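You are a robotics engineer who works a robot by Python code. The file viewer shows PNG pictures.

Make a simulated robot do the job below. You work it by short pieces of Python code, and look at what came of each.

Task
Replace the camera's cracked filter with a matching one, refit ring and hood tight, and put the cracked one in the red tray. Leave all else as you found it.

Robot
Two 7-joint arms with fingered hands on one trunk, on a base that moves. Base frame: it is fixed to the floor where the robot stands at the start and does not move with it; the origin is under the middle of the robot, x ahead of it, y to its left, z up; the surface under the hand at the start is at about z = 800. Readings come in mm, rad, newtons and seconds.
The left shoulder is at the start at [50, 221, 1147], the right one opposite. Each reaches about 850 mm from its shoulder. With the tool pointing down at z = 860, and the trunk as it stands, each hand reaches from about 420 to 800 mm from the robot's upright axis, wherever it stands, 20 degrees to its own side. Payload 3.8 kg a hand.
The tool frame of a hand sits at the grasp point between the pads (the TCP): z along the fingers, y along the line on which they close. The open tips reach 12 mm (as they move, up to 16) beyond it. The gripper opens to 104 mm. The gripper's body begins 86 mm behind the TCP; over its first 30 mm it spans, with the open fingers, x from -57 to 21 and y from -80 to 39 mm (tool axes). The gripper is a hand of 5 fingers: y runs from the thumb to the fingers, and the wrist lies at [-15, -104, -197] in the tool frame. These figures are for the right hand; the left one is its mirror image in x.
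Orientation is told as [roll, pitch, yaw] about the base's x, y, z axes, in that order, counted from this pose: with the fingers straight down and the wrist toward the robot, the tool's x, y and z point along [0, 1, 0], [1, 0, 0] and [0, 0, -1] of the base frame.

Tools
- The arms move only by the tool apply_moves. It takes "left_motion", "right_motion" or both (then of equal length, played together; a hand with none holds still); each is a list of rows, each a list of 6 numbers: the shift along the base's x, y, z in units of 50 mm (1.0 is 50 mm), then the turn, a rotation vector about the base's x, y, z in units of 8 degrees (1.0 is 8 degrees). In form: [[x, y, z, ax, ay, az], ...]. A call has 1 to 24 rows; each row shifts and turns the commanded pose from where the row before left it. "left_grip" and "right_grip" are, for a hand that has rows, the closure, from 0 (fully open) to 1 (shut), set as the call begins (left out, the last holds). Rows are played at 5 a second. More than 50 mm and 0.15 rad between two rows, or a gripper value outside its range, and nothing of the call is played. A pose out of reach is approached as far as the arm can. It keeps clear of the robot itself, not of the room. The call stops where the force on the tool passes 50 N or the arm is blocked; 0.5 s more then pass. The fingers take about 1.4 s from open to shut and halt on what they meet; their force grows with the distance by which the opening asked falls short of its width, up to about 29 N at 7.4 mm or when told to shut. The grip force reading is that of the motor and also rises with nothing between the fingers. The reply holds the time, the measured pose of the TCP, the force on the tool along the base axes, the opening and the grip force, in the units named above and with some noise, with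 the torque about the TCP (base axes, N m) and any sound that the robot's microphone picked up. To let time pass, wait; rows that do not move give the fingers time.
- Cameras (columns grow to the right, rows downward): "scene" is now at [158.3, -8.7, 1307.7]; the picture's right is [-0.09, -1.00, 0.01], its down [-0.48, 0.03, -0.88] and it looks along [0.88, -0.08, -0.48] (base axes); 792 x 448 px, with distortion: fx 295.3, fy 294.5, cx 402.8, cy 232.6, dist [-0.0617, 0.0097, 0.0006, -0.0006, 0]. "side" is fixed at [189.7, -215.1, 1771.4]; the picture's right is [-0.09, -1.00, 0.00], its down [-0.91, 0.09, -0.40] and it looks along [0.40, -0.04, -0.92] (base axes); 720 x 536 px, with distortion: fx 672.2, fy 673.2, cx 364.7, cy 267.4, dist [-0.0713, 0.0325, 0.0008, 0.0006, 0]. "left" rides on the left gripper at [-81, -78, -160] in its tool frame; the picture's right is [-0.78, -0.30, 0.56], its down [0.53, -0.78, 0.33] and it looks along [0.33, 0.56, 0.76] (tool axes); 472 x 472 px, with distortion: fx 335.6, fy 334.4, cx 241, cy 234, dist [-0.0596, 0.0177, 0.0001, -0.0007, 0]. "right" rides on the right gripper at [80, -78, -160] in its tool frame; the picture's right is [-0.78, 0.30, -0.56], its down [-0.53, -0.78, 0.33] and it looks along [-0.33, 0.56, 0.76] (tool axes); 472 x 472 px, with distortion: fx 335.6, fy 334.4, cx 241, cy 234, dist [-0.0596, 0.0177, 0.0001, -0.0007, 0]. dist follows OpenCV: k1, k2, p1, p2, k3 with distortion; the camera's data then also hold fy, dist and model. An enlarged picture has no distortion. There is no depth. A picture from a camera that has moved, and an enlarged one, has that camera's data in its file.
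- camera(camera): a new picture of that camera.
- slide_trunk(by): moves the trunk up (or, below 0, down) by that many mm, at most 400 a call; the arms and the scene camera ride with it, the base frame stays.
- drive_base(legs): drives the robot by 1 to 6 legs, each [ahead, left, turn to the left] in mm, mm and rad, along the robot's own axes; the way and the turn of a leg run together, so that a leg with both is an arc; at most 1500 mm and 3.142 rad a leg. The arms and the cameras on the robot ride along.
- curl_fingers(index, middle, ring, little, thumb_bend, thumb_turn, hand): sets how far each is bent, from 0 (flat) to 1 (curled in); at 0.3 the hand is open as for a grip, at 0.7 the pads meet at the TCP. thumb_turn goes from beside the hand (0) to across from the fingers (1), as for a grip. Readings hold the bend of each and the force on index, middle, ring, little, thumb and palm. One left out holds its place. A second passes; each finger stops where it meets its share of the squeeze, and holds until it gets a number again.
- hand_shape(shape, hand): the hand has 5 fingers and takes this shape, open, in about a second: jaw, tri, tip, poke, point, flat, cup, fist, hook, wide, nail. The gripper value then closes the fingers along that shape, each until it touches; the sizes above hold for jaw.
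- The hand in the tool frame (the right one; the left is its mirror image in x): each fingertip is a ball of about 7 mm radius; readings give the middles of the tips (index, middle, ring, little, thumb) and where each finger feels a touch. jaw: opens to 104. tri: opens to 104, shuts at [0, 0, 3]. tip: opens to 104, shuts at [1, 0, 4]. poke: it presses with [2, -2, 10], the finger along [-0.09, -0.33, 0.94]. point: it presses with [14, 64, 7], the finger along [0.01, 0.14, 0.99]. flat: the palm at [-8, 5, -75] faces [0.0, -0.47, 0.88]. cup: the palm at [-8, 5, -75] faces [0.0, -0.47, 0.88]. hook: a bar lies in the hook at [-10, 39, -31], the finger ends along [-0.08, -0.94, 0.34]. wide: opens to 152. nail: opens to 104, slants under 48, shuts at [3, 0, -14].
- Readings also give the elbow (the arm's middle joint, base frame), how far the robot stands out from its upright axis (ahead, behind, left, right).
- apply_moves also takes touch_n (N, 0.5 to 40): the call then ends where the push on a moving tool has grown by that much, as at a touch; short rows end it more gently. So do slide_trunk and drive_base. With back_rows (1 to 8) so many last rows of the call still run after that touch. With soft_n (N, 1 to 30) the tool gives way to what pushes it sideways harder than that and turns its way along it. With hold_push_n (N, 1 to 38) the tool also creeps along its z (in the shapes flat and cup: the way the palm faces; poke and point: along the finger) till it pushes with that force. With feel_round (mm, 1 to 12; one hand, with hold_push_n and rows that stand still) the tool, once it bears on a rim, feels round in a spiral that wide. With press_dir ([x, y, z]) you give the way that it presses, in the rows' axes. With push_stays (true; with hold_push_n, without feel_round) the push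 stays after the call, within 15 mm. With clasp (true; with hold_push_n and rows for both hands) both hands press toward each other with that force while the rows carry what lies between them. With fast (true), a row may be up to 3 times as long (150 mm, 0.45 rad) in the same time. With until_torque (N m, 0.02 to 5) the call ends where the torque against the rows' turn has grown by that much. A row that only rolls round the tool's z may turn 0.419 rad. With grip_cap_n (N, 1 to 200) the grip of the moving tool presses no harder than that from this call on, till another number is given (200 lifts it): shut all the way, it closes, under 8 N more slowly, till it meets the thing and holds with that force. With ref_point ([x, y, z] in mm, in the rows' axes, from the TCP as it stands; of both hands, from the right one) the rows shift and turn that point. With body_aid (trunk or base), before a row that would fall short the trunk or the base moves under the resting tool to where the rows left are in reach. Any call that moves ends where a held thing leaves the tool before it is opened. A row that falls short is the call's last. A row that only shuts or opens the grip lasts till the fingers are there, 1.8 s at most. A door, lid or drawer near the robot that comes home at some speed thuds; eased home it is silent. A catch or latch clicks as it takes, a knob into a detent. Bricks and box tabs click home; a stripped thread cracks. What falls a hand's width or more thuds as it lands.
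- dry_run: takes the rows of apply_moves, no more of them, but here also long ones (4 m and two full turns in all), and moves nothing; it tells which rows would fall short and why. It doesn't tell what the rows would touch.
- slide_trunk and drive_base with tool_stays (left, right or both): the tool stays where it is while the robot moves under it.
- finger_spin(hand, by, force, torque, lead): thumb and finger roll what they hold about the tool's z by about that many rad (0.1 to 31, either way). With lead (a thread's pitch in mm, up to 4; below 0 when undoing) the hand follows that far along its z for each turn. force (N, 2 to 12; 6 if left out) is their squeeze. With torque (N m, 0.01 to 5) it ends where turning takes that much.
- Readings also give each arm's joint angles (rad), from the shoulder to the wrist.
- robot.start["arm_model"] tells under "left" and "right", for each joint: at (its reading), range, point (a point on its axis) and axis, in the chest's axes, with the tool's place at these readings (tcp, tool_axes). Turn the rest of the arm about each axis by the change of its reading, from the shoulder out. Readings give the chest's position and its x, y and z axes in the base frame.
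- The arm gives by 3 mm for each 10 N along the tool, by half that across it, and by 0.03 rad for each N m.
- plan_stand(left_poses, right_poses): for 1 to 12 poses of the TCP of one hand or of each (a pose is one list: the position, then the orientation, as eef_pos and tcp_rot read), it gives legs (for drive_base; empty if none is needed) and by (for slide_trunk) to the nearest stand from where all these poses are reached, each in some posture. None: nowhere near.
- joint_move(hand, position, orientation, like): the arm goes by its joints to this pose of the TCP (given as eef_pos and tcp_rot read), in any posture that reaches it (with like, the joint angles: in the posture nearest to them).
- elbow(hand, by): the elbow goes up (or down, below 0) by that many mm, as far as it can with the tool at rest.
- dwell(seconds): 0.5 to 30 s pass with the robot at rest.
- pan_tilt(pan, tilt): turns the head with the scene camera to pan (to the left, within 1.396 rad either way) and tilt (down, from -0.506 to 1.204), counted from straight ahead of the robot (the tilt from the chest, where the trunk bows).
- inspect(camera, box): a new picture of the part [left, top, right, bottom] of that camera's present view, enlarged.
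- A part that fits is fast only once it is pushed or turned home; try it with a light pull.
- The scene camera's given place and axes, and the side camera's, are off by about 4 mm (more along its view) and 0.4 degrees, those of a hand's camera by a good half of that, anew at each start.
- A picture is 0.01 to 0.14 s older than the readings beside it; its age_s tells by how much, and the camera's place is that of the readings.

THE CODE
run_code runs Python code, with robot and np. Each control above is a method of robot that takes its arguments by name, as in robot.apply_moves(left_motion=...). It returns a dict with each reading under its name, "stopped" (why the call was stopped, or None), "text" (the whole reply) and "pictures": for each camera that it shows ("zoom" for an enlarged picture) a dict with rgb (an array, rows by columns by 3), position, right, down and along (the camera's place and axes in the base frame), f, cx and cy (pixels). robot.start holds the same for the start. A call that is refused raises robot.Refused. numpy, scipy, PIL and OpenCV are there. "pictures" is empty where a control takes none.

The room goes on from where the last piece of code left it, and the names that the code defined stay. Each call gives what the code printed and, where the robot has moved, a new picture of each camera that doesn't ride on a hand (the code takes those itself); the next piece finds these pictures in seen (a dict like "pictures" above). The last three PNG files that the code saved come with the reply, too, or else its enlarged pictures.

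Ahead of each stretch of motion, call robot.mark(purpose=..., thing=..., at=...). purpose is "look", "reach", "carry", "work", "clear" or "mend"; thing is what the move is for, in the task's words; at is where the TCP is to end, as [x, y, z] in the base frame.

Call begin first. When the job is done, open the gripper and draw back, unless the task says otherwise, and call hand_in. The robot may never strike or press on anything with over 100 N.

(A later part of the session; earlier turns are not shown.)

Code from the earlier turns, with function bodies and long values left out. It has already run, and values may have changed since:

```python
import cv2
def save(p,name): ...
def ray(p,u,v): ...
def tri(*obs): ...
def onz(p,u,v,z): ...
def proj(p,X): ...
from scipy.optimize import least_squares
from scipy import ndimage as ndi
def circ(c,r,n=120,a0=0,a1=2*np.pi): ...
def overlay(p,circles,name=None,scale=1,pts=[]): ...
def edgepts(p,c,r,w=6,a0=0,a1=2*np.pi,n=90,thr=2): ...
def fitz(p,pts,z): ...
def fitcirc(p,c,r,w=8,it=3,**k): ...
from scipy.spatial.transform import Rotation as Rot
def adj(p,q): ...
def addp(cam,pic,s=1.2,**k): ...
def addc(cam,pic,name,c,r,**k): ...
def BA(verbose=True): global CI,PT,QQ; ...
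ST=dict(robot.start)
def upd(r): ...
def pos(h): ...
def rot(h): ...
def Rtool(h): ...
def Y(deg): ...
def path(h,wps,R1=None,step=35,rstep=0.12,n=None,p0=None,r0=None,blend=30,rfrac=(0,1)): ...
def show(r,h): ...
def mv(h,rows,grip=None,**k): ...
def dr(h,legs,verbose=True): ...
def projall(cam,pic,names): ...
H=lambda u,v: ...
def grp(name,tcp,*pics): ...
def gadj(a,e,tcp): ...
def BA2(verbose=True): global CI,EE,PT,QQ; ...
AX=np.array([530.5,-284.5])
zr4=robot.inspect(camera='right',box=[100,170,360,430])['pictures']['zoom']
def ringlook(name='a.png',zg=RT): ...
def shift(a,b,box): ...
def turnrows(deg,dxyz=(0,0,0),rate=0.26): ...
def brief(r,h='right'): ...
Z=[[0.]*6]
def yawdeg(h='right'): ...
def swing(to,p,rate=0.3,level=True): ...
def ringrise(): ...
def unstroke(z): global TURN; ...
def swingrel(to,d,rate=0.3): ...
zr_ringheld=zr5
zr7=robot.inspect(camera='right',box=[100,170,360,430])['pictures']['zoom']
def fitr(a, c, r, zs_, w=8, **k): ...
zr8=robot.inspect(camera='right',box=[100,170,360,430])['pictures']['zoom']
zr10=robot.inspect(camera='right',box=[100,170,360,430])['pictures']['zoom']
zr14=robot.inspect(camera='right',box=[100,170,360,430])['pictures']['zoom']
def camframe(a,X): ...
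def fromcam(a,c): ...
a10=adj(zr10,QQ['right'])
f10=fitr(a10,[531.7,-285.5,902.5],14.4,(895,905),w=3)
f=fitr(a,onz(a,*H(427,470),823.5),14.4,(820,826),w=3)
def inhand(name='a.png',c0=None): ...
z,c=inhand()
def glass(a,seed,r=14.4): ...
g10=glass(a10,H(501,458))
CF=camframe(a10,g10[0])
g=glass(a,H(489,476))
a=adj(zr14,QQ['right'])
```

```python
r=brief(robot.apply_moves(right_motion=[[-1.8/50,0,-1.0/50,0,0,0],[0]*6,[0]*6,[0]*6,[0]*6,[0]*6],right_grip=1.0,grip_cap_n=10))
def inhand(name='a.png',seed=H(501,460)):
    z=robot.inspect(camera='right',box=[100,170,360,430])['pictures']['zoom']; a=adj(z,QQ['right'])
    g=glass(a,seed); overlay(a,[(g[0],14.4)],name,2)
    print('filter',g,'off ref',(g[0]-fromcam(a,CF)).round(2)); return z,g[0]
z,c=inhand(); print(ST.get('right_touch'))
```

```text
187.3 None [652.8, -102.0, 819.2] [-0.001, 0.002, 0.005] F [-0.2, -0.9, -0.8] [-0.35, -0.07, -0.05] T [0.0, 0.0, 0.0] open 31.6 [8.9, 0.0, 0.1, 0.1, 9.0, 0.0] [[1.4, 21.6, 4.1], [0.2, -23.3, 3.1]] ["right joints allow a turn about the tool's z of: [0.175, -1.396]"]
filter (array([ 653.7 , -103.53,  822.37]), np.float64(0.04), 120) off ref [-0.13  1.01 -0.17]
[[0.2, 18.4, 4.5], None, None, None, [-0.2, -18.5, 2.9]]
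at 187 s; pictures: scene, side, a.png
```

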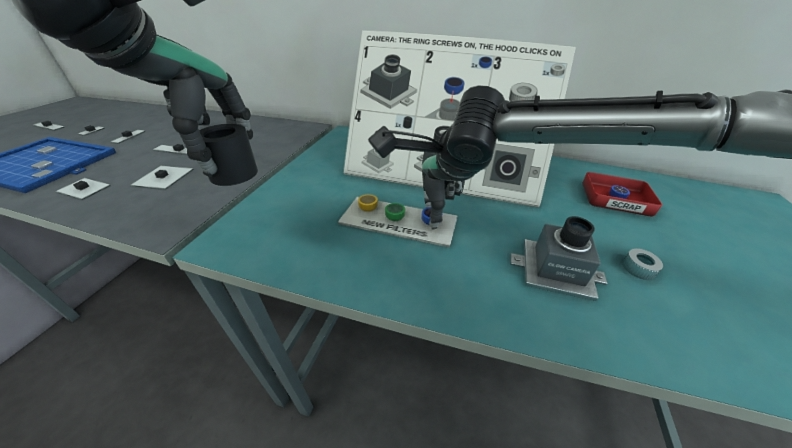

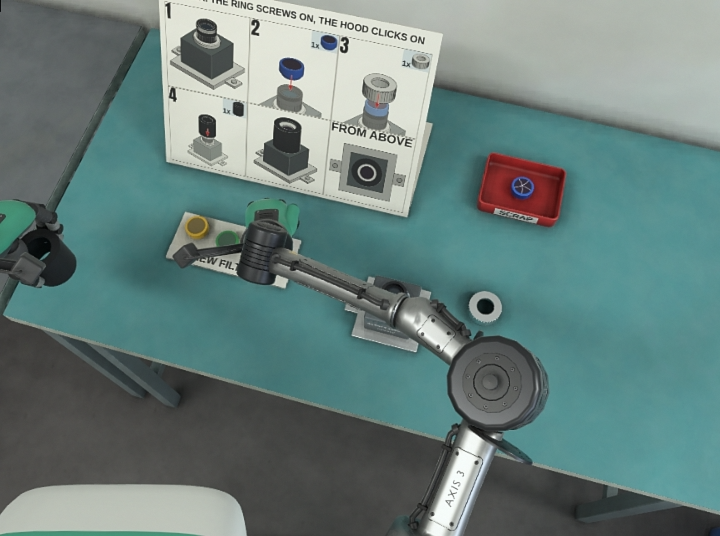

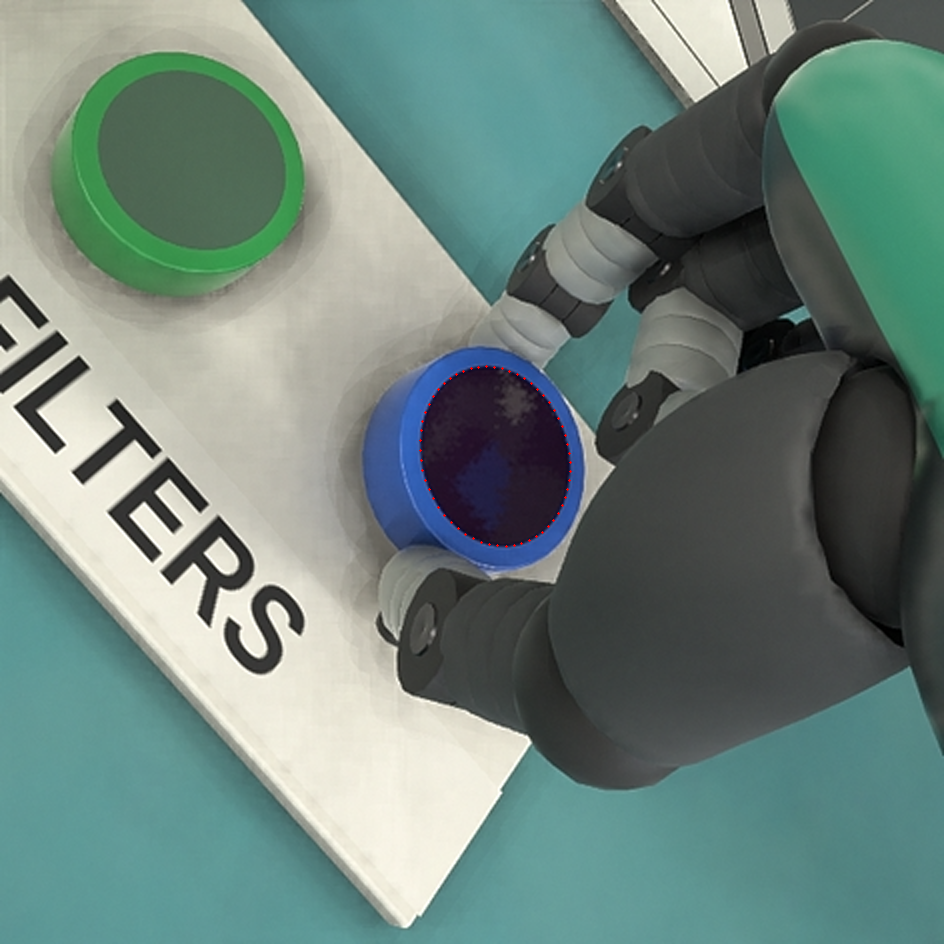

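```python
robot.mark(purpose='carry',thing='matching filter',at=[529.8,-284.6,899])
p=pos('right')
rows=path('right',[[p[0],p[1],880],[560,-240,935],[529.8,-284.6,935],[529.8,-284.6,912]],Y(0),blend=35,step=30)
rows=path('right',[[p[0],p[1],935],[529.8,-284.6,935],[529.8,-284.6,913]],Y(0),blend=70,step=30)
print(len(rows),robot.dry_run(right_motion=rows)['text'].split('\n')[0])
r=brief(robot.apply_moves(right_motion=rows))
zr15,c=inhand()
z=robot.inspect(camera='scene',box=[530,185,620,265])['pictures']['zoom']; save(z,'b.png')
print(ST['right_joint angles'])
```

```text
13 every row is in reach
190.6 None [528.9, -285.9, 916.2] [0.002, 0.005, -0.005] F [0.3, -0.6, 0.5] None T [-0.01, -0.03, -0.01] open 30.8 [8.9, 0.0, 0.1, 0.0, 8.9, 0.0] [[1.4, 21.6, 4.1], [0.2, -23.3, 3.1]] ["right joints allow a turn about the tool's z of: [2.269, -2.967]"]
filter (array([ 529.88, -288.1 ,  917.68]), np.float64(0.05), 120) off ref [ 0.45  0.74 -0.86]
[-0.433, 1.768, 1.126, 2.14, 1.429, -1.304, 0.785]
at 191 s; pictures: scene, side, a.png, b.png
```

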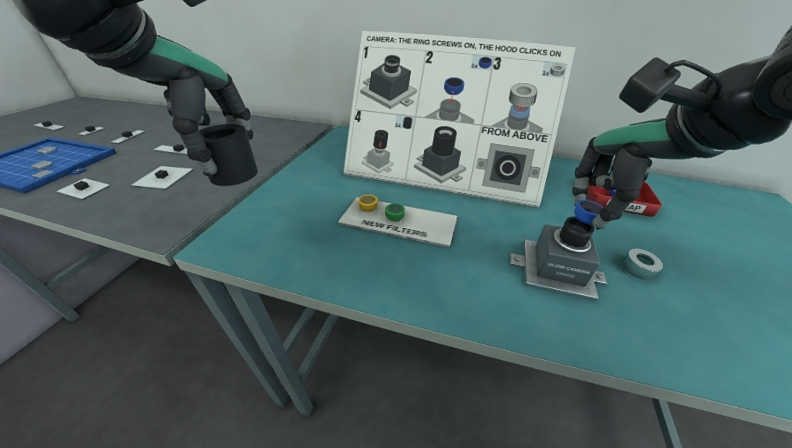

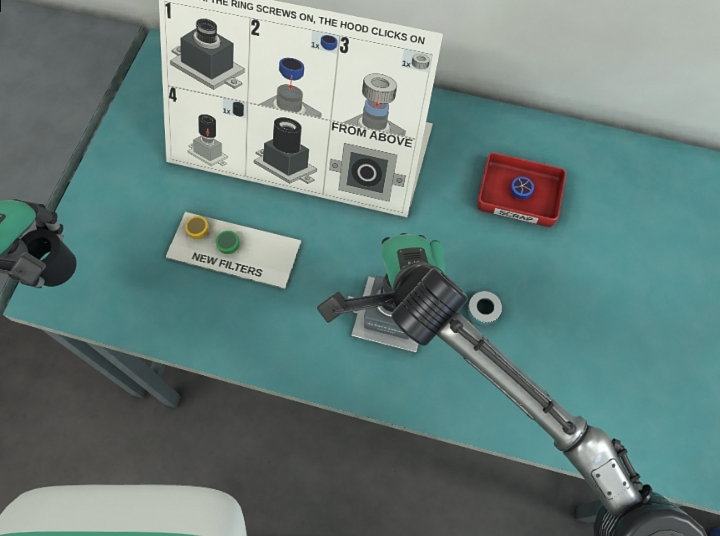

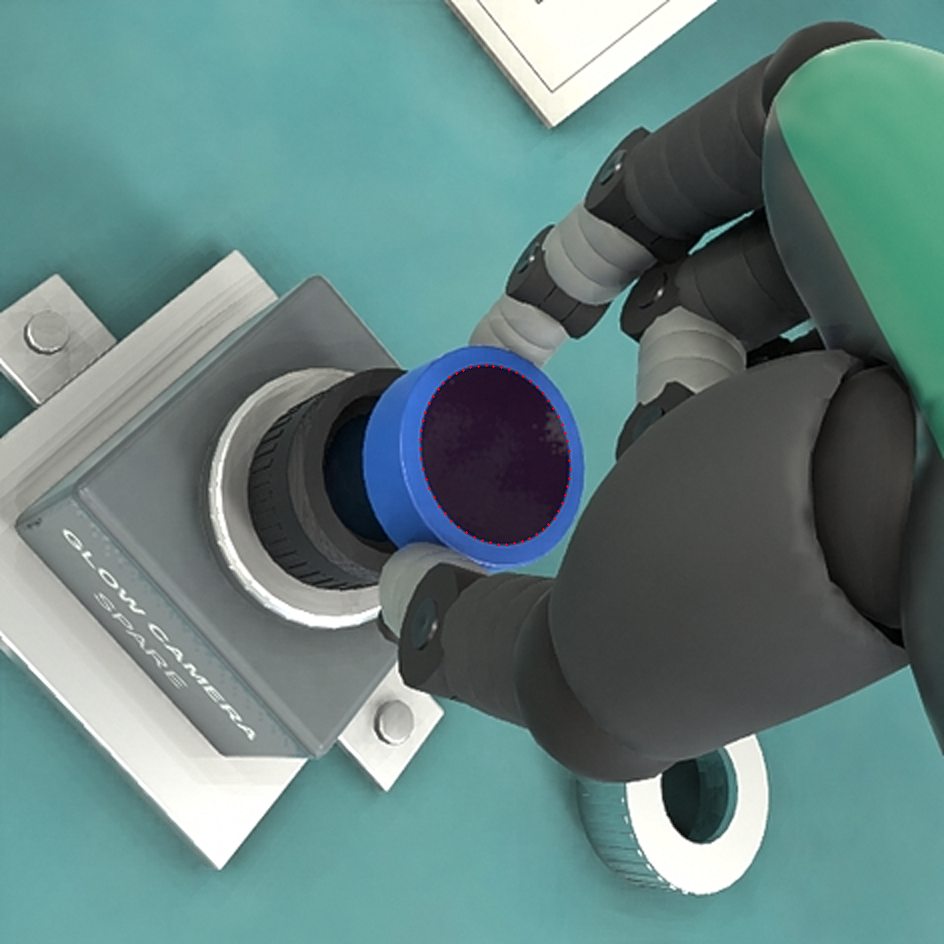

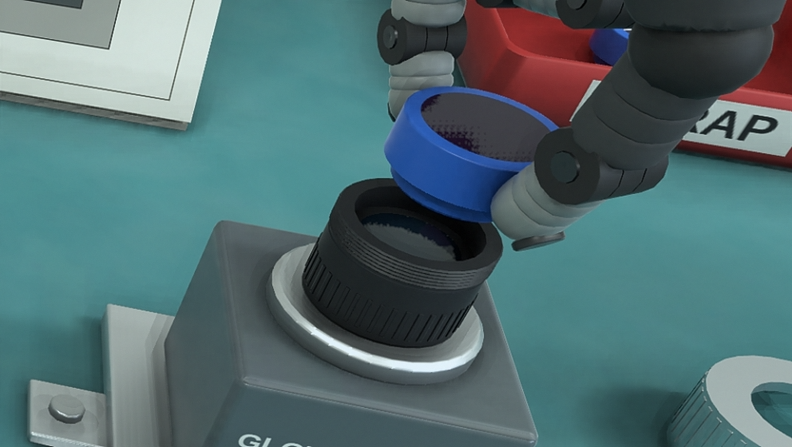

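```python
def gray(p): return cv2.cvtColor(p['rgb'],cv2.COLOR_RGB2GRAY).astype(np.float32)
def register(ref,cur,feats,verbose=True):
    """ref,cur adjusted cameras; feats: (u,v,z) in ref. returns cur with a pose corrected into ref's frame"""
    A=gray(ref);B=gray(cur); X=[];U=[]
    c=dict(cur)
    for it in range(2):
        X=[];U=[]
        for u,v,z in feats:
            P3=onz(ref,u,v,z)
            # warp the ref patch by the plane-induced homography
            q=np.array([[u-10,v-10],[u+10,v-10],[u+10,v+10],[u-10,v+10]],np.float32)
            q2=proj(c,np.array([onz(ref,*k,z) for k in q])).astype(np.float32)
            Hm=cv2.getPerspectiveTransform(q,q2); W=cv2.warpPerspective(A,Hm,B.shape[::-1],flags=cv2.INTER_CUBIC,borderMode=cv2.BORDER_REPLICATE)
            pu,pv=proj(c,P3)[0]; iu,iv=int(round(pu)),int(round(pv)); h=9; m=12 if it==0 else 4
            if min(iu,iv)-h-m<0 or max(iu,iv)+h+m>=B.shape[0]: 
                m=min(iu,iv,B.shape[0]-1-iu,B.shape[0]-1-iv)-h
                if m<3: continue
            res=cv2.matchTemplate(B[iv-h-m:iv+h+m+1,iu-h-m:iu+h+m+1],W[iv-h:iv+h+1,iu-h:iu+h+1],cv2.TM_CCOEFF_NORMED)
            res=cv2.resize(res,None,fx=10,fy=10,interpolation=cv2.INTER_CUBIC); j,i=np.unravel_index(res.argmax(),res.shape)
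            if res.max()<.8: continue
            X.append(P3);U.append([pu+(i+.5)/10-.5-m,pv+(j+.5)/10-.5-m])
        X=np.array(X);U=np.array(U); piv=np.array([*AX,900.])
        f=lambda e:np.r_[((proj(gadj(cur,e,piv),X)-U)/.3).ravel(),e[:3]/3,e[3:]/.005]
        s=least_squares(f,np.zeros(6),loss='soft_l1',x_scale=[1,1,1,.005,.005,.005]); c=gadj(cur,s.x,piv)
    if verbose: print('reg',s.x[:3].round(2),s.x[3:].round(4),len(X),'res',np.abs(proj(c,X)-U).max(1).round(2))
    return c
ZB=852
F10=[(*H(274,244),806),(*H(260,896),806),(*H(90,268),803),(*H(80,326),806),(*H(432,813),803),(*H(488,730),803),(*H(441,740),806),(*H(595,120),805),(*H(595,82),820),(*H(362,269),ZB),(*H(122,493),ZB),(*H(372,779),ZB),(*H(315,294),806),(*H(150,334),804),(*H(50,527),806)]
c15=register(a10,adj(zr15,QQ['right']),F10); g=glass(c15,H(496,455)); print(g,'to go',(g10[0]-g[0]).round(2))
c8=register(a10,adj(zr8,QQ['right']),F10); print('check on seated old filter',fitr(c8,g10[0],14.4,(895,905),w=4),g10)
```

```text
reg [ 0.25 -0.24  2.25] [ 0.0017 -0.0006 -0.0015] 13 res [0.13 0.05 0.12 0.11 0.14 0.17 0.08 0.3  0.67 0.31 0.04 0.66 0.08]
(array([ 530.16, -288.43,  919.78]), np.float64(0.05), 120) to go [  1.59   2.89 -17.25]
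reg [ 1.63 -1.66  1.41] [-0.0007  0.0005 -0.0018] 10 res [0.14 0.13 0.13 0.12 0.26 0.6  0.28 0.07 0.24 0.13]
check on seated old filter (array([ 532.  , -285.41,  902.64,   14.4 ]), np.float64(0.09), 90) (array([ 531.75, -285.54,  902.53]), np.float64(0.06), 120)
at 191 s; pictures: none, as the robot has not moved
```

```python
r=brief(robot.apply_moves(right_motion=path('right',[pos('right')+[1.5,2.8,-8]],Y(0),n=2)))
def filcheck():
    z=robot.inspect(camera='right',box=[100,170,360,430])['pictures']['zoom']
    c=register(a10,adj(z,QQ['right']),F10); g=glass(c,H(496,455)); d=g10[0]-g[0]; print(g,'to go',d.round(2)); save(z,'a.png')
    zz=robot.inspect(camera='scene',box=[540,190,620,260])['pictures']['zoom']; save(zz,'b.png')
    return d
d=filcheck()
```

```text
191.7 None [530.5, -283.2, 906.9] [0.0, -0.007, 0.003] F [0.1, 0.0, -0.5] None T [-0.01, -0.01, -0.01] open 30.8 [9.0, 0.0, 0.0, 0.0, 8.9, 0.0] [[1.4, 21.6, 4.1], [0.8, -22.2, 3.2]] ["right joints allow a turn about the tool's z of: [2.269, -2.967]"]
reg [-0.11 -1.59  2.22] [-0.0009 -0.0019 -0.0011] 14 res [0.11 0.12 0.03 0.11 0.13 0.26 0.13 0.1  0.2  0.09 0.06 0.2  0.1  0.06]
(array([ 533.03, -284.2 ,  910.43]), np.float64(0.06), 120) to go [-1.28 -1.34 -7.9 ]
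at 192 s; pictures: scene, side, a.png, b.png
```

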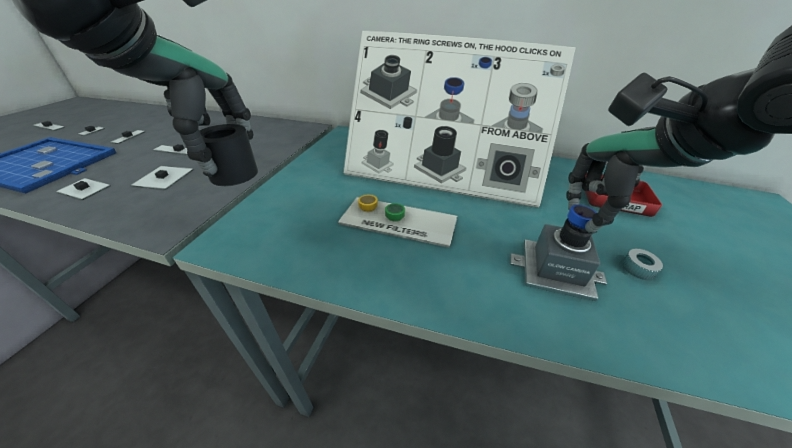

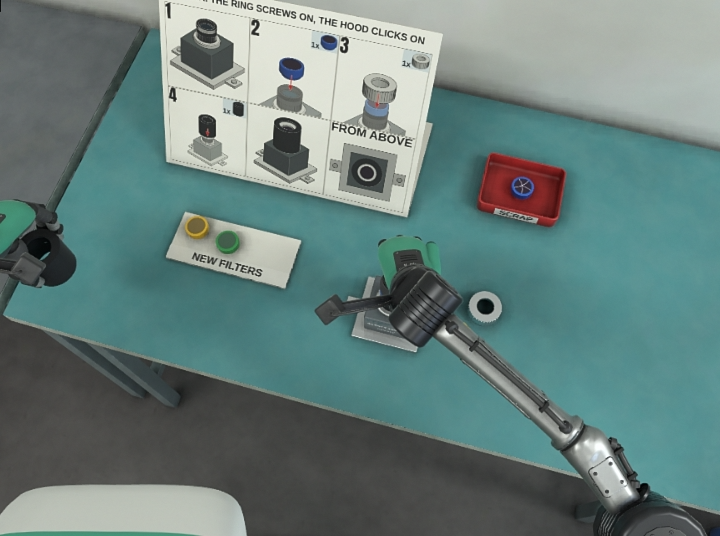

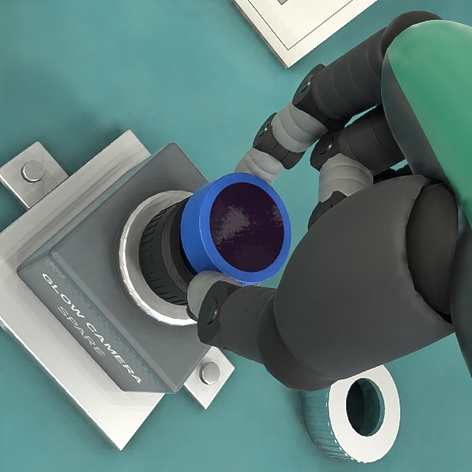

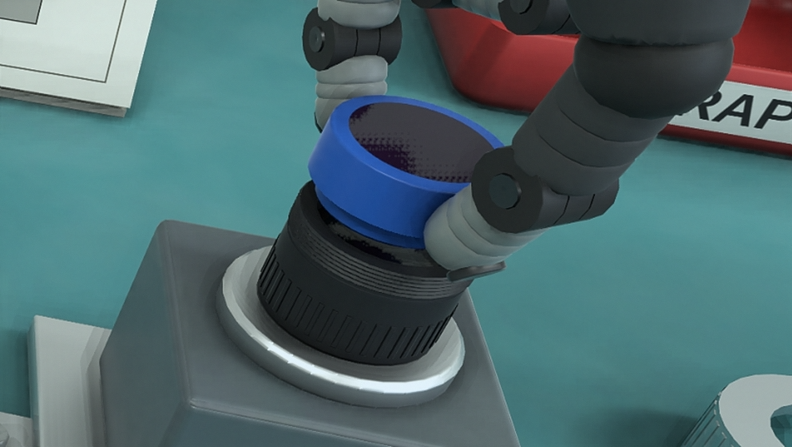

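```python
r=brief(robot.apply_moves(right_motion=[[-1.0/50,-1.0/50,-.8/50,0,0,0]]))
d=filcheck()
if np.hypot(*d[:2])<0.9:
    r=brief(robot.apply_moves(right_motion=[[d[0]*.7/50,d[1]*.7/50,-1/50,0,0,0]]+[[0,0,-1.5/50,0,0,0]]*6,touch_n=3))
    d=filcheck()
```

```text
192.1 None [528.7, -283.4, 906.5] [0.0, -0.007, 0.003] F [-0.5, 0.2, -0.5] None T [0.02, -0.02, -0.01] open 30.8 [8.9, 0.1, 0.0, 0.0, 8.9, 0.0] [[1.4, 21.6, 4.1], [0.8, -22.2, 3.2]] ["right joints allow a turn about the tool's z of: [2.269, -2.967]"]
reg [ 1.1  -0.69  1.13] [-0.     -0.0008 -0.0009] 15 res [0.03 0.03 0.11 0.09 0.06 0.16 0.04 0.08 0.22 0.23 0.11 0.49 0.07 0.07
 0.1 ]
(array([ 532.04, -284.64,  909.84]), np.float64(0.06), 120) to go [-0.29 -0.9  -7.31]
at 192 s; pictures: scene, side, a.png, b.png
```

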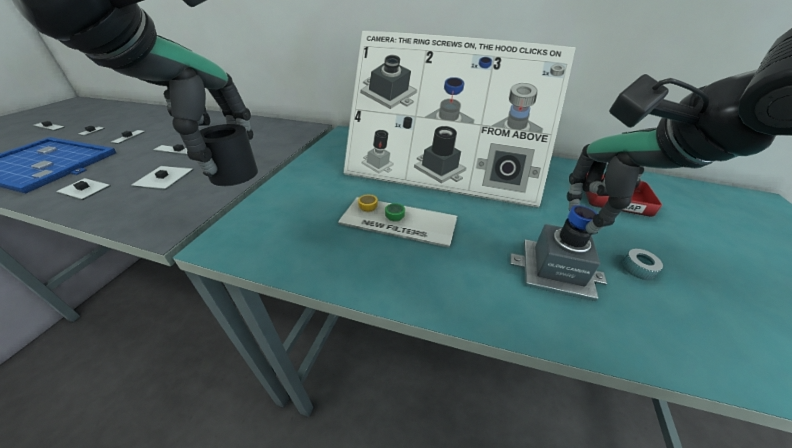

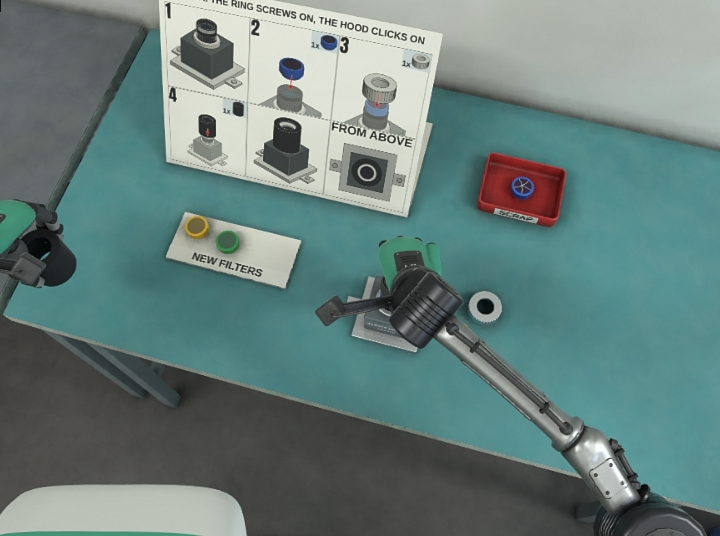

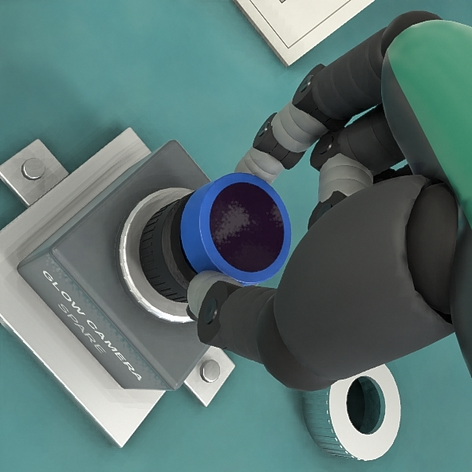

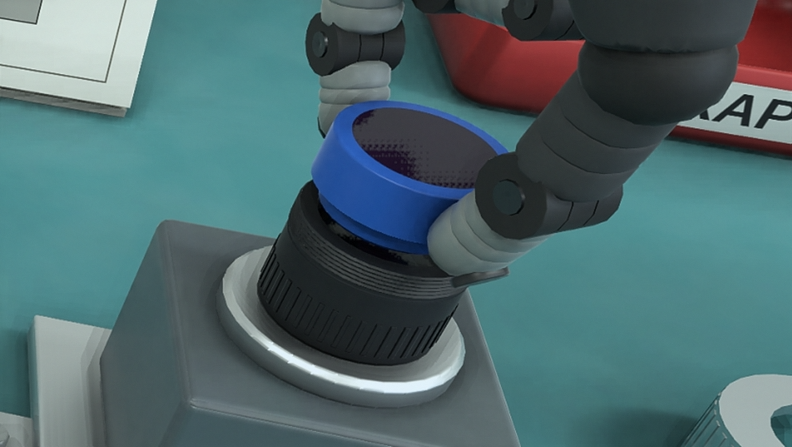

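```python
r=brief(robot.apply_moves(right_motion=[[-.3/50,-.9/50,-.5/50,0,0,0]]+[[0,0,-1.5/50,0,0,0]]*7,touch_n=3))
d=filcheck()
```

```text
194.3 stopped in row 8 (right hand): the force on the tool changed by as much as was asked; the commanded pose now lies on the row's line, as far along as the tool got [530.7, -283.7, 898.6] [-0.002, -0.007, 0.003] F [0.3, -0.1, 2.4] None T [-0.01, 0.0, 0.0] open 30.7 [9.5, 0.0, 0.1, 0.0, 9.1, 0.1] [[1.4, 21.6, 4.1], [0.8, -22.2, 3.2]] ["right joints allow a turn about the tool's z of: [2.443, -3.142]", "stopped in row 8 (right hand): the force on the tool changed by as much as was asked; the commanded pose now lies on the row's line, as far along as the tool got"]
reg [ 0.79 -1.09  1.09] [ 0.0003 -0.001  -0.0016] 15 res [0.13 0.13 0.09 0.04 0.06 0.1  0.2  0.07 0.07 0.03 0.04 0.08 0.37 0.05
 0.06]
(array([ 531.48, -285.59,  902.55]), np.float64(0.05), 120) to go [ 0.27  0.05 -0.02]
at 194 s; pictures: scene, side, a.png, b.png
```

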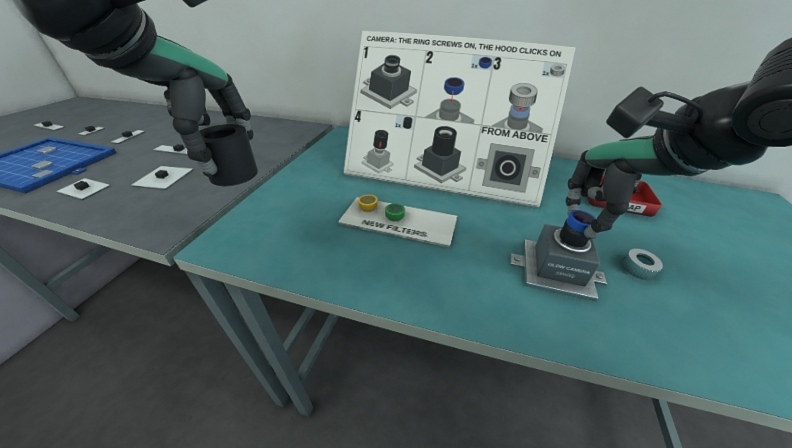

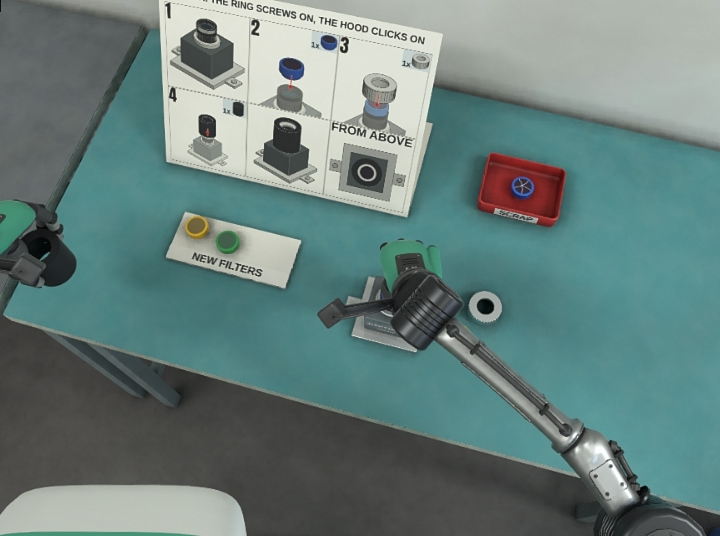

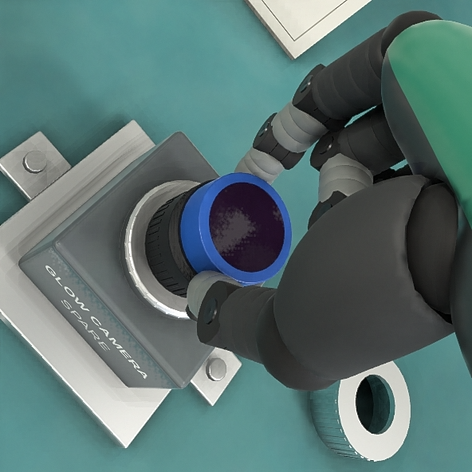

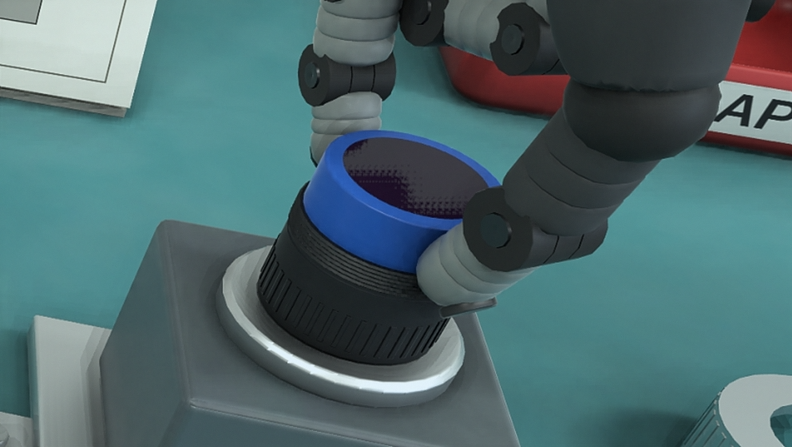

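```python
for sgn in (1,-1):
    print(sgn,robot.dry_run(right_motion=[[0,0,0,0,0,sgn*1.25]]*16)['text'].split('\n')[0])
zsr=robot.inspect(camera='side',box=[450,275,520,340])['pictures']['zoom']; a=adj(zsr,QQ['side'])
print(fitcirc(a,[523,-424,819],13.35,w=10),fitcirc(a,[523,-424,819],24.5,w=8))
robot.mark(purpose='clear',thing='matching filter',at=[530,-284,930])
brief(robot.apply_moves(right_motion=Z,right_grip=0.38))
robot.mark(purpose='reach',thing='ring',at=[523,-424,812])
rows=path('right',[[530.5,-283.7,945],[523,-424,925],[523,-424,838]],Y(0),blend=42,step=32)
print(len(rows),robot.dry_run(right_motion=rows)['text'].split('\n')[0])
r=brief(robot.apply_moves(right_motion=rows))
zr16=robot.inspect(camera='right',box=[100,170,360,430])['pictures']['zoom']
a=adj(zr16,QQ['right']); overlay(a,[([523,-424,818],13.35),([523,-424,818],24.5)],'a.png',2)
z=robot.inspect(camera='scene',box=[540,190,620,260])['pictures']['zoom']; save(z,'b.png')
```

```text
1 every row is in reach
-1 right hand would fall short: row 15, 16 (row 15: joint 2, 6, 7 at its end (1 is at the shoulder); short by 3.0 mm and 0.175 rad; another posture of the arm reaches the last pose; with body_aid the robot looks for a place from which the rows are in reach)
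(array([ 523.64, -424.92,  819.  ]), np.float64(13.39), np.float64(0.03), 90) (array([ 523.63, -424.93,  819.  ]), np.float64(24.46), np.float64(0.05), 87)
196.0 None [530.2, -283.6, 898.1] [0.0, -0.007, 0.003] F [0.2, -0.9, 0.5] [0.11, 0.1, 0.49] T [-0.04, 0.01, 0.02] open 65.8 [0.1, 0.0, 0.1, 0.0, 0.0, 0.0] [[-0.3, 38.0, 4.0], [1.3, -40.6, 3.1]] ["right joints allow a turn about the tool's z of: [2.443, -3.142]"]
10 every row is in reach
198.4 None [520.3, -426.8, 838.8] [-0.004, 0.006, -0.002] F [-0.3, -0.4, 0.8] None T [-0.04, 0.0, -0.02] open 65.8 [0.0, 0.1, 0.0, 0.0, 0.0, 0.0] [[-0.3, 38.0, 4.0], [1.3, -40.6, 3.1]] ["right joints allow a turn about the tool's z of: [2.793, -2.967]"]
at 198 s; pictures: scene, side, a.png, b.png
```

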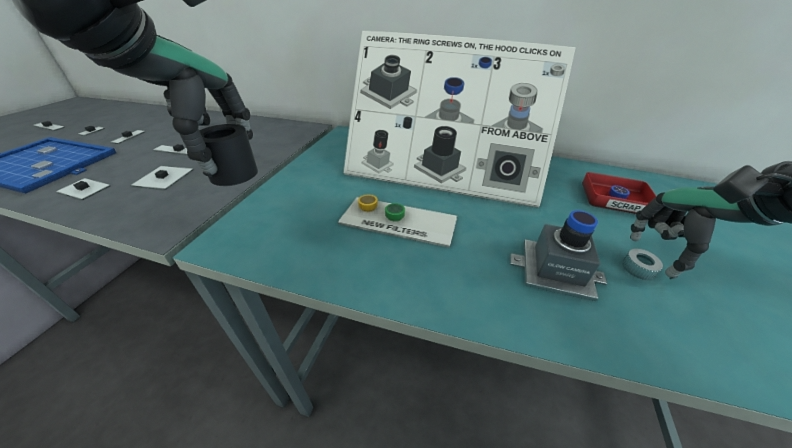

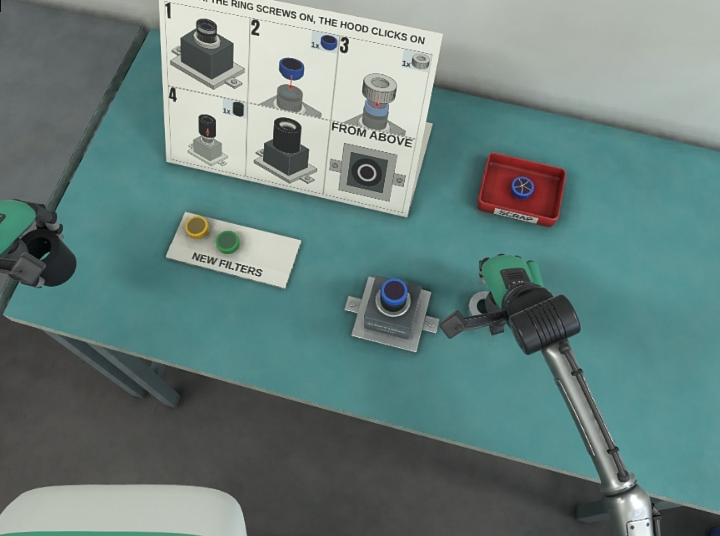

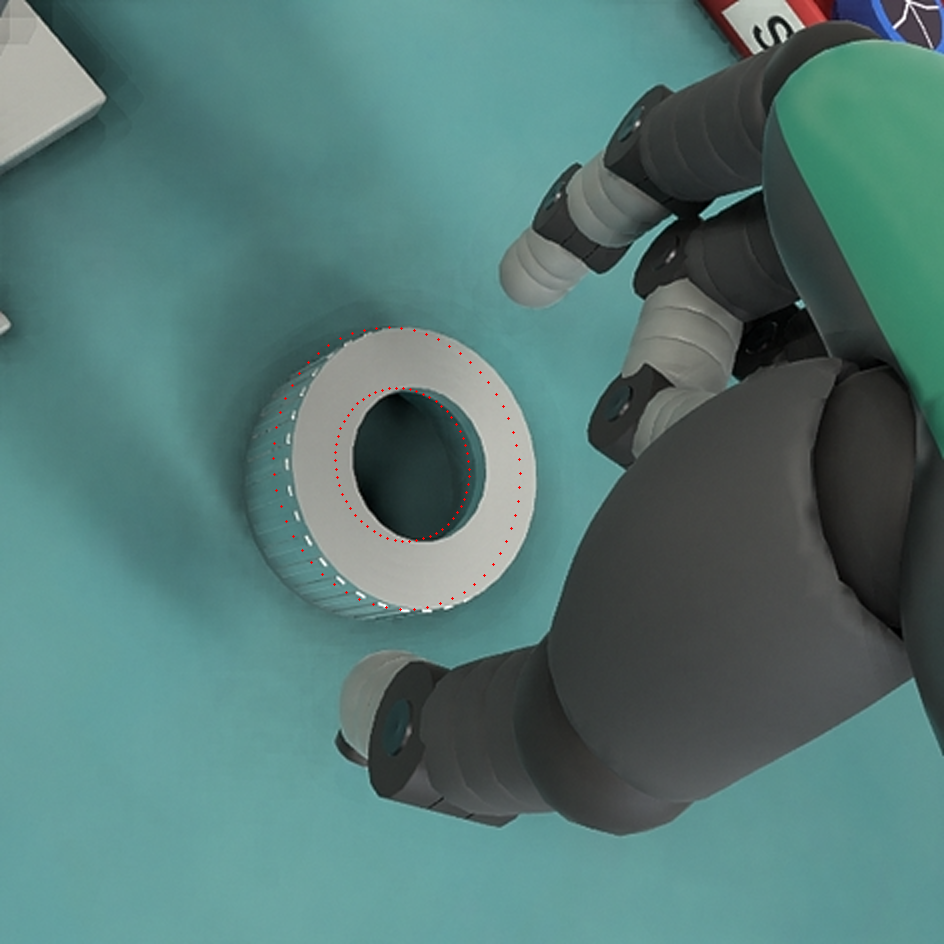

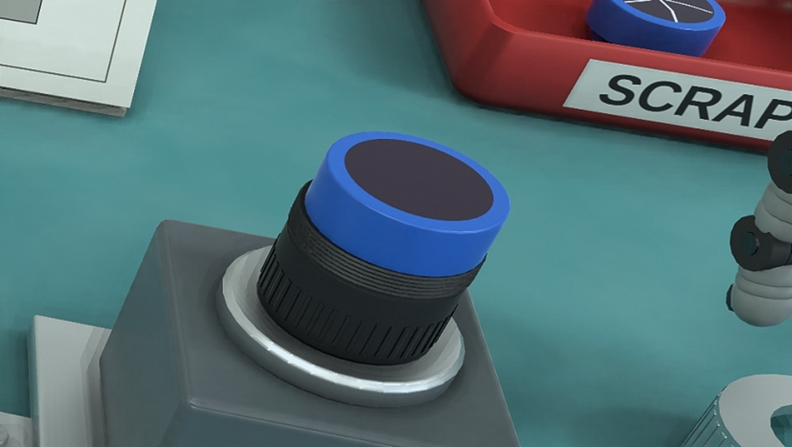

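```python
def hole(a,seed,depth,r=13.35):
    o,dd=ray(a,*seed); c=o+dd*depth/(dd@a['along'])
    for i in range(2): f=fitr(a,c,r,(c[2]-4,c[2]+4),w=3); c=f[0][:3]
    return c,f[1],f[2]
a6=adj(zr_ringheld,QQ['right']); h6=hole(a6,H(514,447),190); print(h6,camframe(a6,h6[0]))
a7=adj(zr7,QQ['right']); h7=hole(a7,(257,224),190); print(h7,camframe(a7,h7[0]))
a4=adj(zr4,QQ['right']); h4=hole(a4,H(514,455),190); print(h4,camframe(a4,h4[0]))
CR=camframe(a6,h6[0])
a=adj(zr16,QQ['right']); h=hole(a,H(419,465),207); print(h,'shift',(h[0]-fromcam(a,CR)).round(2),pos('right'))
overlay(a,[(h[0],13.35),(h[0],24.5)],'a.png',2); overlay(a6,[(h6[0],13.35),(h6[0],24.5)],'b.png',2);
```

```text
(array([ 530.32, -282.49,  914.74]), np.float64(0.08), 90) [  0.78232963  33.53514593 185.23209573]
(array([ 523.65, -424.36,  822.2 ]), np.float64(0.07), 88) [  0.74300663  33.45983729 185.50921714]
(array([ 530.47, -283.64,  903.68]), np.float64(0.08), 89) [  0.61734625  35.20140944 188.28170838]
(array([ 523.77, -426.21,  819.94]), np.float64(0.08), 90) shift [  1.74   1.55 -28.6 ] [ 520.3 -426.8  838.8]
at 198 s; pictures: a.png, b.png
```

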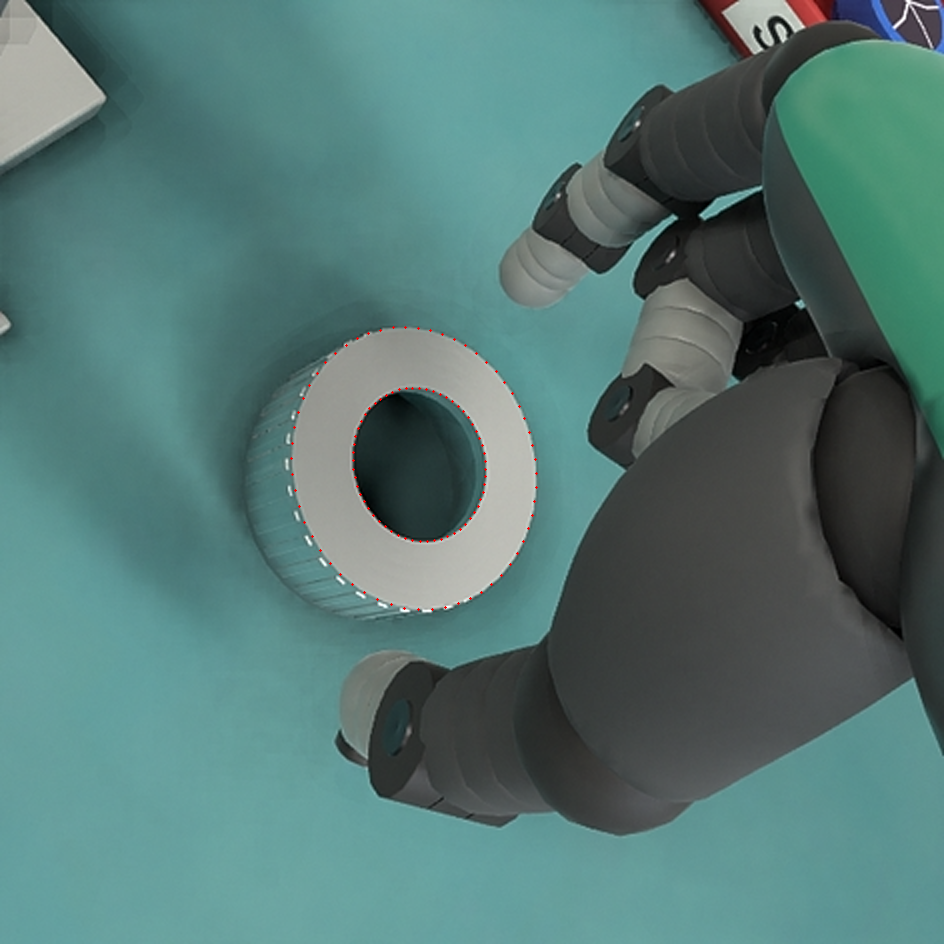

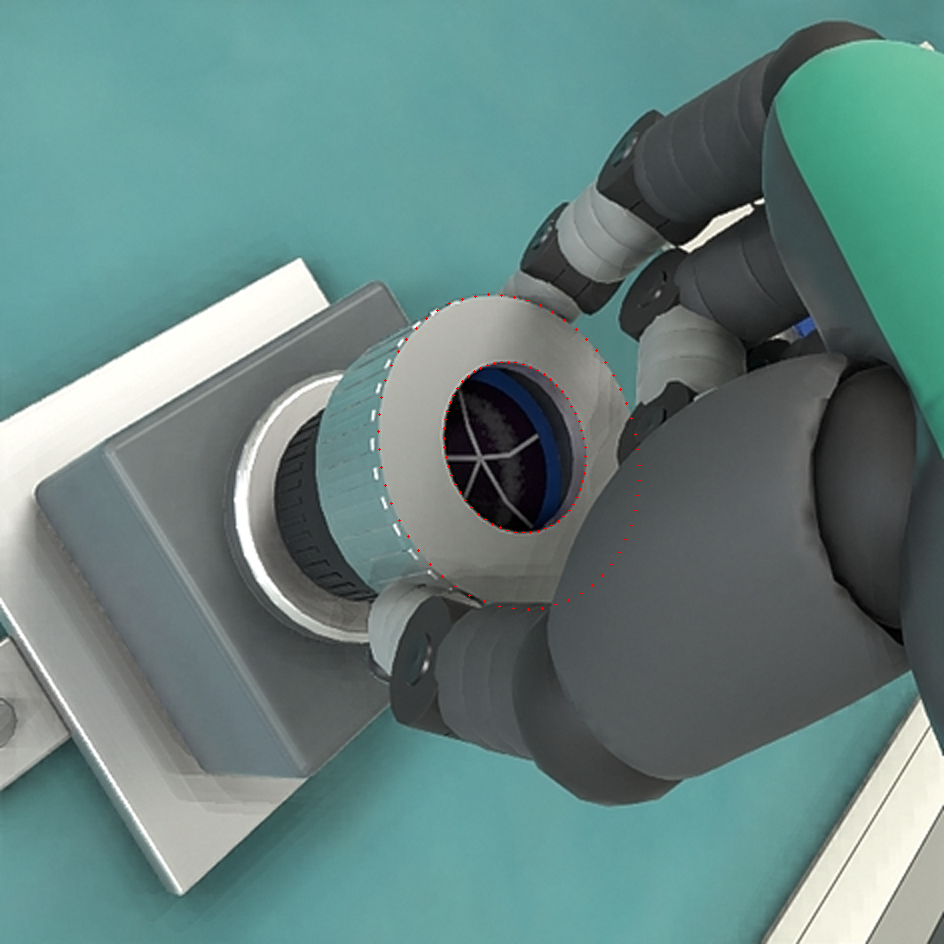

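```python
def halflevel(h,yaw=None):
    e=np.array(ST[h+'_tcp_rot']); y=e[2] if yaw is None else np.radians(yaw)
    return Rot.from_euler('xyz',[e[0]/2,e[1]/2,y])
r=brief(robot.apply_moves(right_motion=path('right',[pos('right')+[1.0,1.0,-25.5]],halflevel('right'),n=3)))
z=robot.inspect(camera='right',box=[100,170,360,430])['pictures']['zoom']; a=adj(z,QQ['right'])
save(z,'a.png')
def holeauto(a,guess_cam,r=13.35):
    # try seeds round the guess, keep the best circle
    u0,v0=proj(a,fromcam(a,guess_cam))[0]; best=None
    for du in (-8,-4,0,4,8):
        for dv in (-8,-4,0,4,8):
            try: h=hole(a,(u0+du,v0+dv),guess_cam[2],r)
            except Exception: continue
            dep=camframe(a,h[0])[2]
            if abs(dep-guess_cam[2])>8: continue
            sc=h[2]-150*h[1]
            if best is None or sc>best[0]: best=(sc,h)
    return best[1]
h=holeauto(a,CR+[-1,1,2]); off=h[0]-fromcam(a,CR); print(h,off.round(2))
if np.hypot(*off[:2])<2.2:
    r=brief(robot.apply_moves(right_motion=Z,right_grip=1.0,grip_cap_n=15))
    z=robot.inspect(camera='right',box=[100,170,360,430])['pictures']['zoom']; a=adj(z,QQ['right']); h=holeauto(a,CR+[-1,1,2]); print(h,(h[0]-fromcam(a,CR)).round(2))
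overlay(a,[(h[0],13.35),(h[0],24.5)],'a.png',2);
```

```text
199.5 None [524.7, -424.7, 812.9] [-0.004, 0.004, -0.002] F [-0.5, -0.4, -0.2] None T [0.02, 0.0, -0.03] open 65.8 [0.0, 0.0, 0.0, 0.1, 0.0, 0.0] [[-0.3, 38.0, 4.0], [1.3, -40.6, 3.1]] ["right joints allow a turn about the tool's z of: [2.793, -3.142]"]
(array([ 524.72, -424.78,  822.8 ]), np.float64(0.06), 89) [-1.22 -0.26 -1.08]
201.3 None [524.9, -424.8, 812.8] [-0.004, 0.004, -0.002] F [-0.4, 1.0, -0.1] [0.08, 0.18, 0.01] T [0.01, 0.02, 0.0] open 39.9 [14.6, 0.0, 0.0, 0.1, 14.5, 0.0] [[0.1, 24.6, 4.0], [1.3, -30.7, 2.5]] ["right joints allow a turn about the tool's z of: [2.793, -3.142]"]
(array([ 523.84, -424.21,  822.82]), np.float64(0.06), 85) [-2.32  0.42 -0.87]
at 201 s; pictures: scene, side, a.png
```

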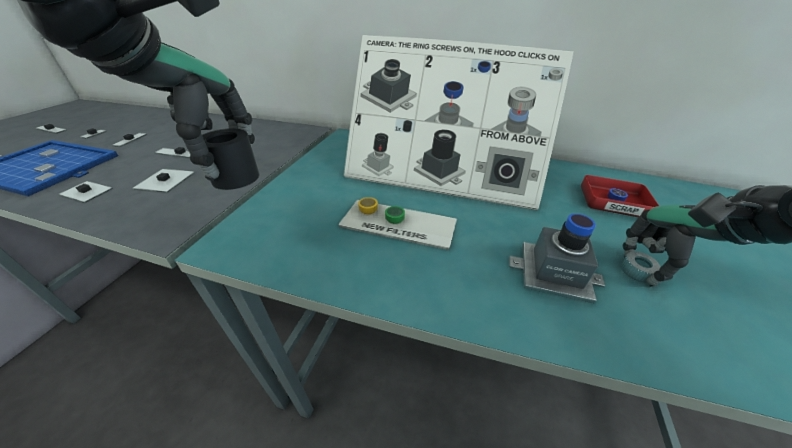

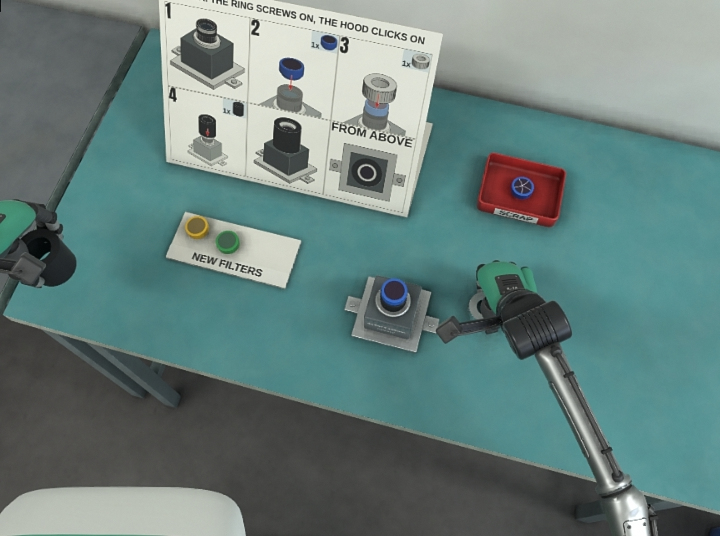

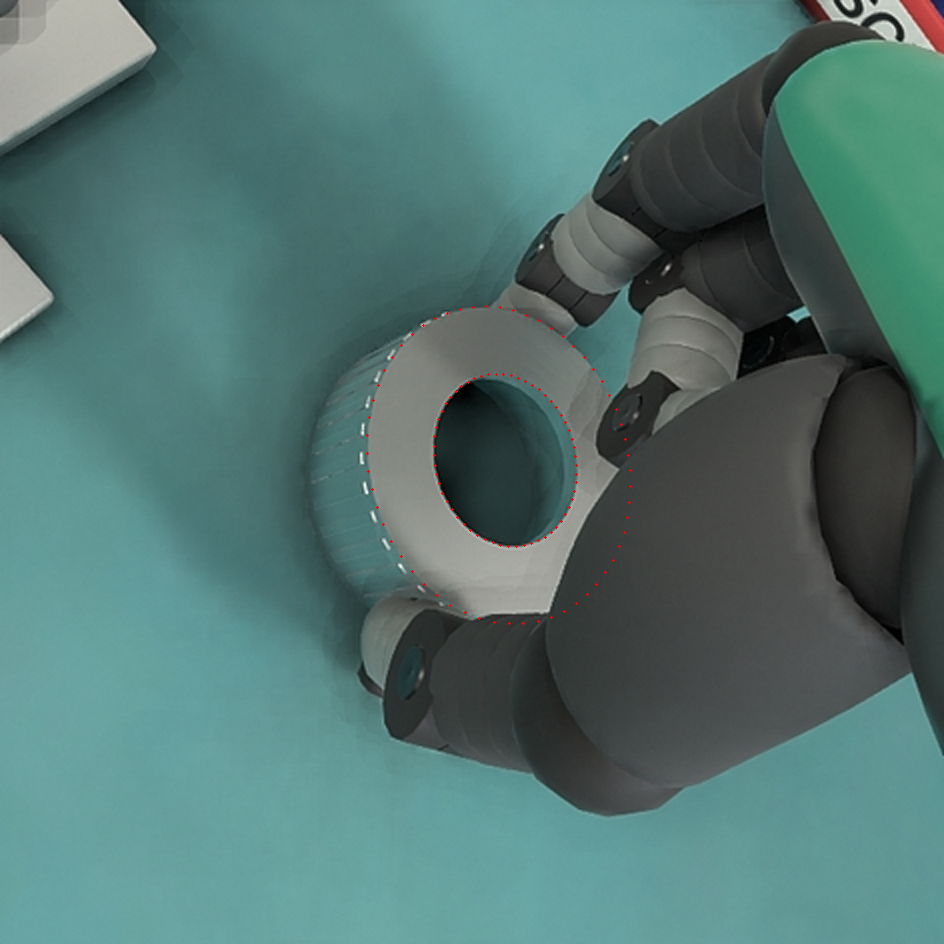

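```python
CR2=camframe(a,h[0])
robot.mark(purpose='carry',thing='ring',at=[532.5,-284.3,897])
p=pos('right')
rows=path('right',[[p[0],p[1],945],[532.6,-284.3,945],[532.6,-284.3,919]],None,blend=50,step=28)
print(len(rows),robot.dry_run(right_motion=rows)['text'].split('\n')[0])
r=brief(robot.apply_moves(right_motion=rows))
c4=register(a10,a4,F10); h4r=hole(c4,H(514,455),190); print('seated ring in ref frame',h4r,'filter',g10)
def ringcheck():
    z=robot.inspect(camera='right',box=[100,170,360,430])['pictures']['zoom']
    c=register(a10,adj(z,QQ['right']),F10); h=holeauto(c,CR2); d=h4r[0]-h[0]; print(h,camframe(c,h[0]).round(2),'to go',d.round(2)); overlay(c,[(h[0],13.35),(h[0],24.5)],'a.png',2)
    zz=robot.inspect(camera='scene',box=[540,185,630,265])['pictures']['zoom']; save(zz,'b.png')
    return d
d=ringcheck(); print(CR2)
```

```text
12 every row is in reach
204.2 None [529.9, -283.5, 918.4] [0.002, 0.003, -0.005] F [0.2, -0.2, 0.3] None T [0.02, -0.03, 0.0] open 39.8 [14.4, 0.1, 0.0, 0.0, 14.5, 0.0] [[0.1, 24.6, 4.0], [1.3, -30.7, 2.5]] ["right joints allow a turn about the tool's z of: [2.094, -2.793]"]
reg [ 0.81 -1.76  2.  ] [-0.0011 -0.0004 -0.0021] 11 res [0.03 0.06 0.12 0.06 0.06 0.06 0.08 0.12 0.31 0.15 0.13]
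seated ring in ref frame (array([ 531.26, -285.37,  905.73]), np.float64(0.08), 90) filter (array([ 531.75, -285.54,  902.53]), np.float64(0.06), 120)
reg [ 1.47 -2.01  2.  ] [0.0012 0.0016 0.0005] 11 res [0.12 0.1  0.18 0.16 0.04 0.35 0.66 0.24 0.01 0.24 0.16]
(array([ 530.83, -284.63,  928.94]), np.float64(0.01), 86) [ -0.68  35.44 184.95] to go [  0.43  -0.74 -23.21]
[ -0.70722781  35.41111724 184.47279866]
at 204 s; pictures: scene, side, a.png, b.png
```

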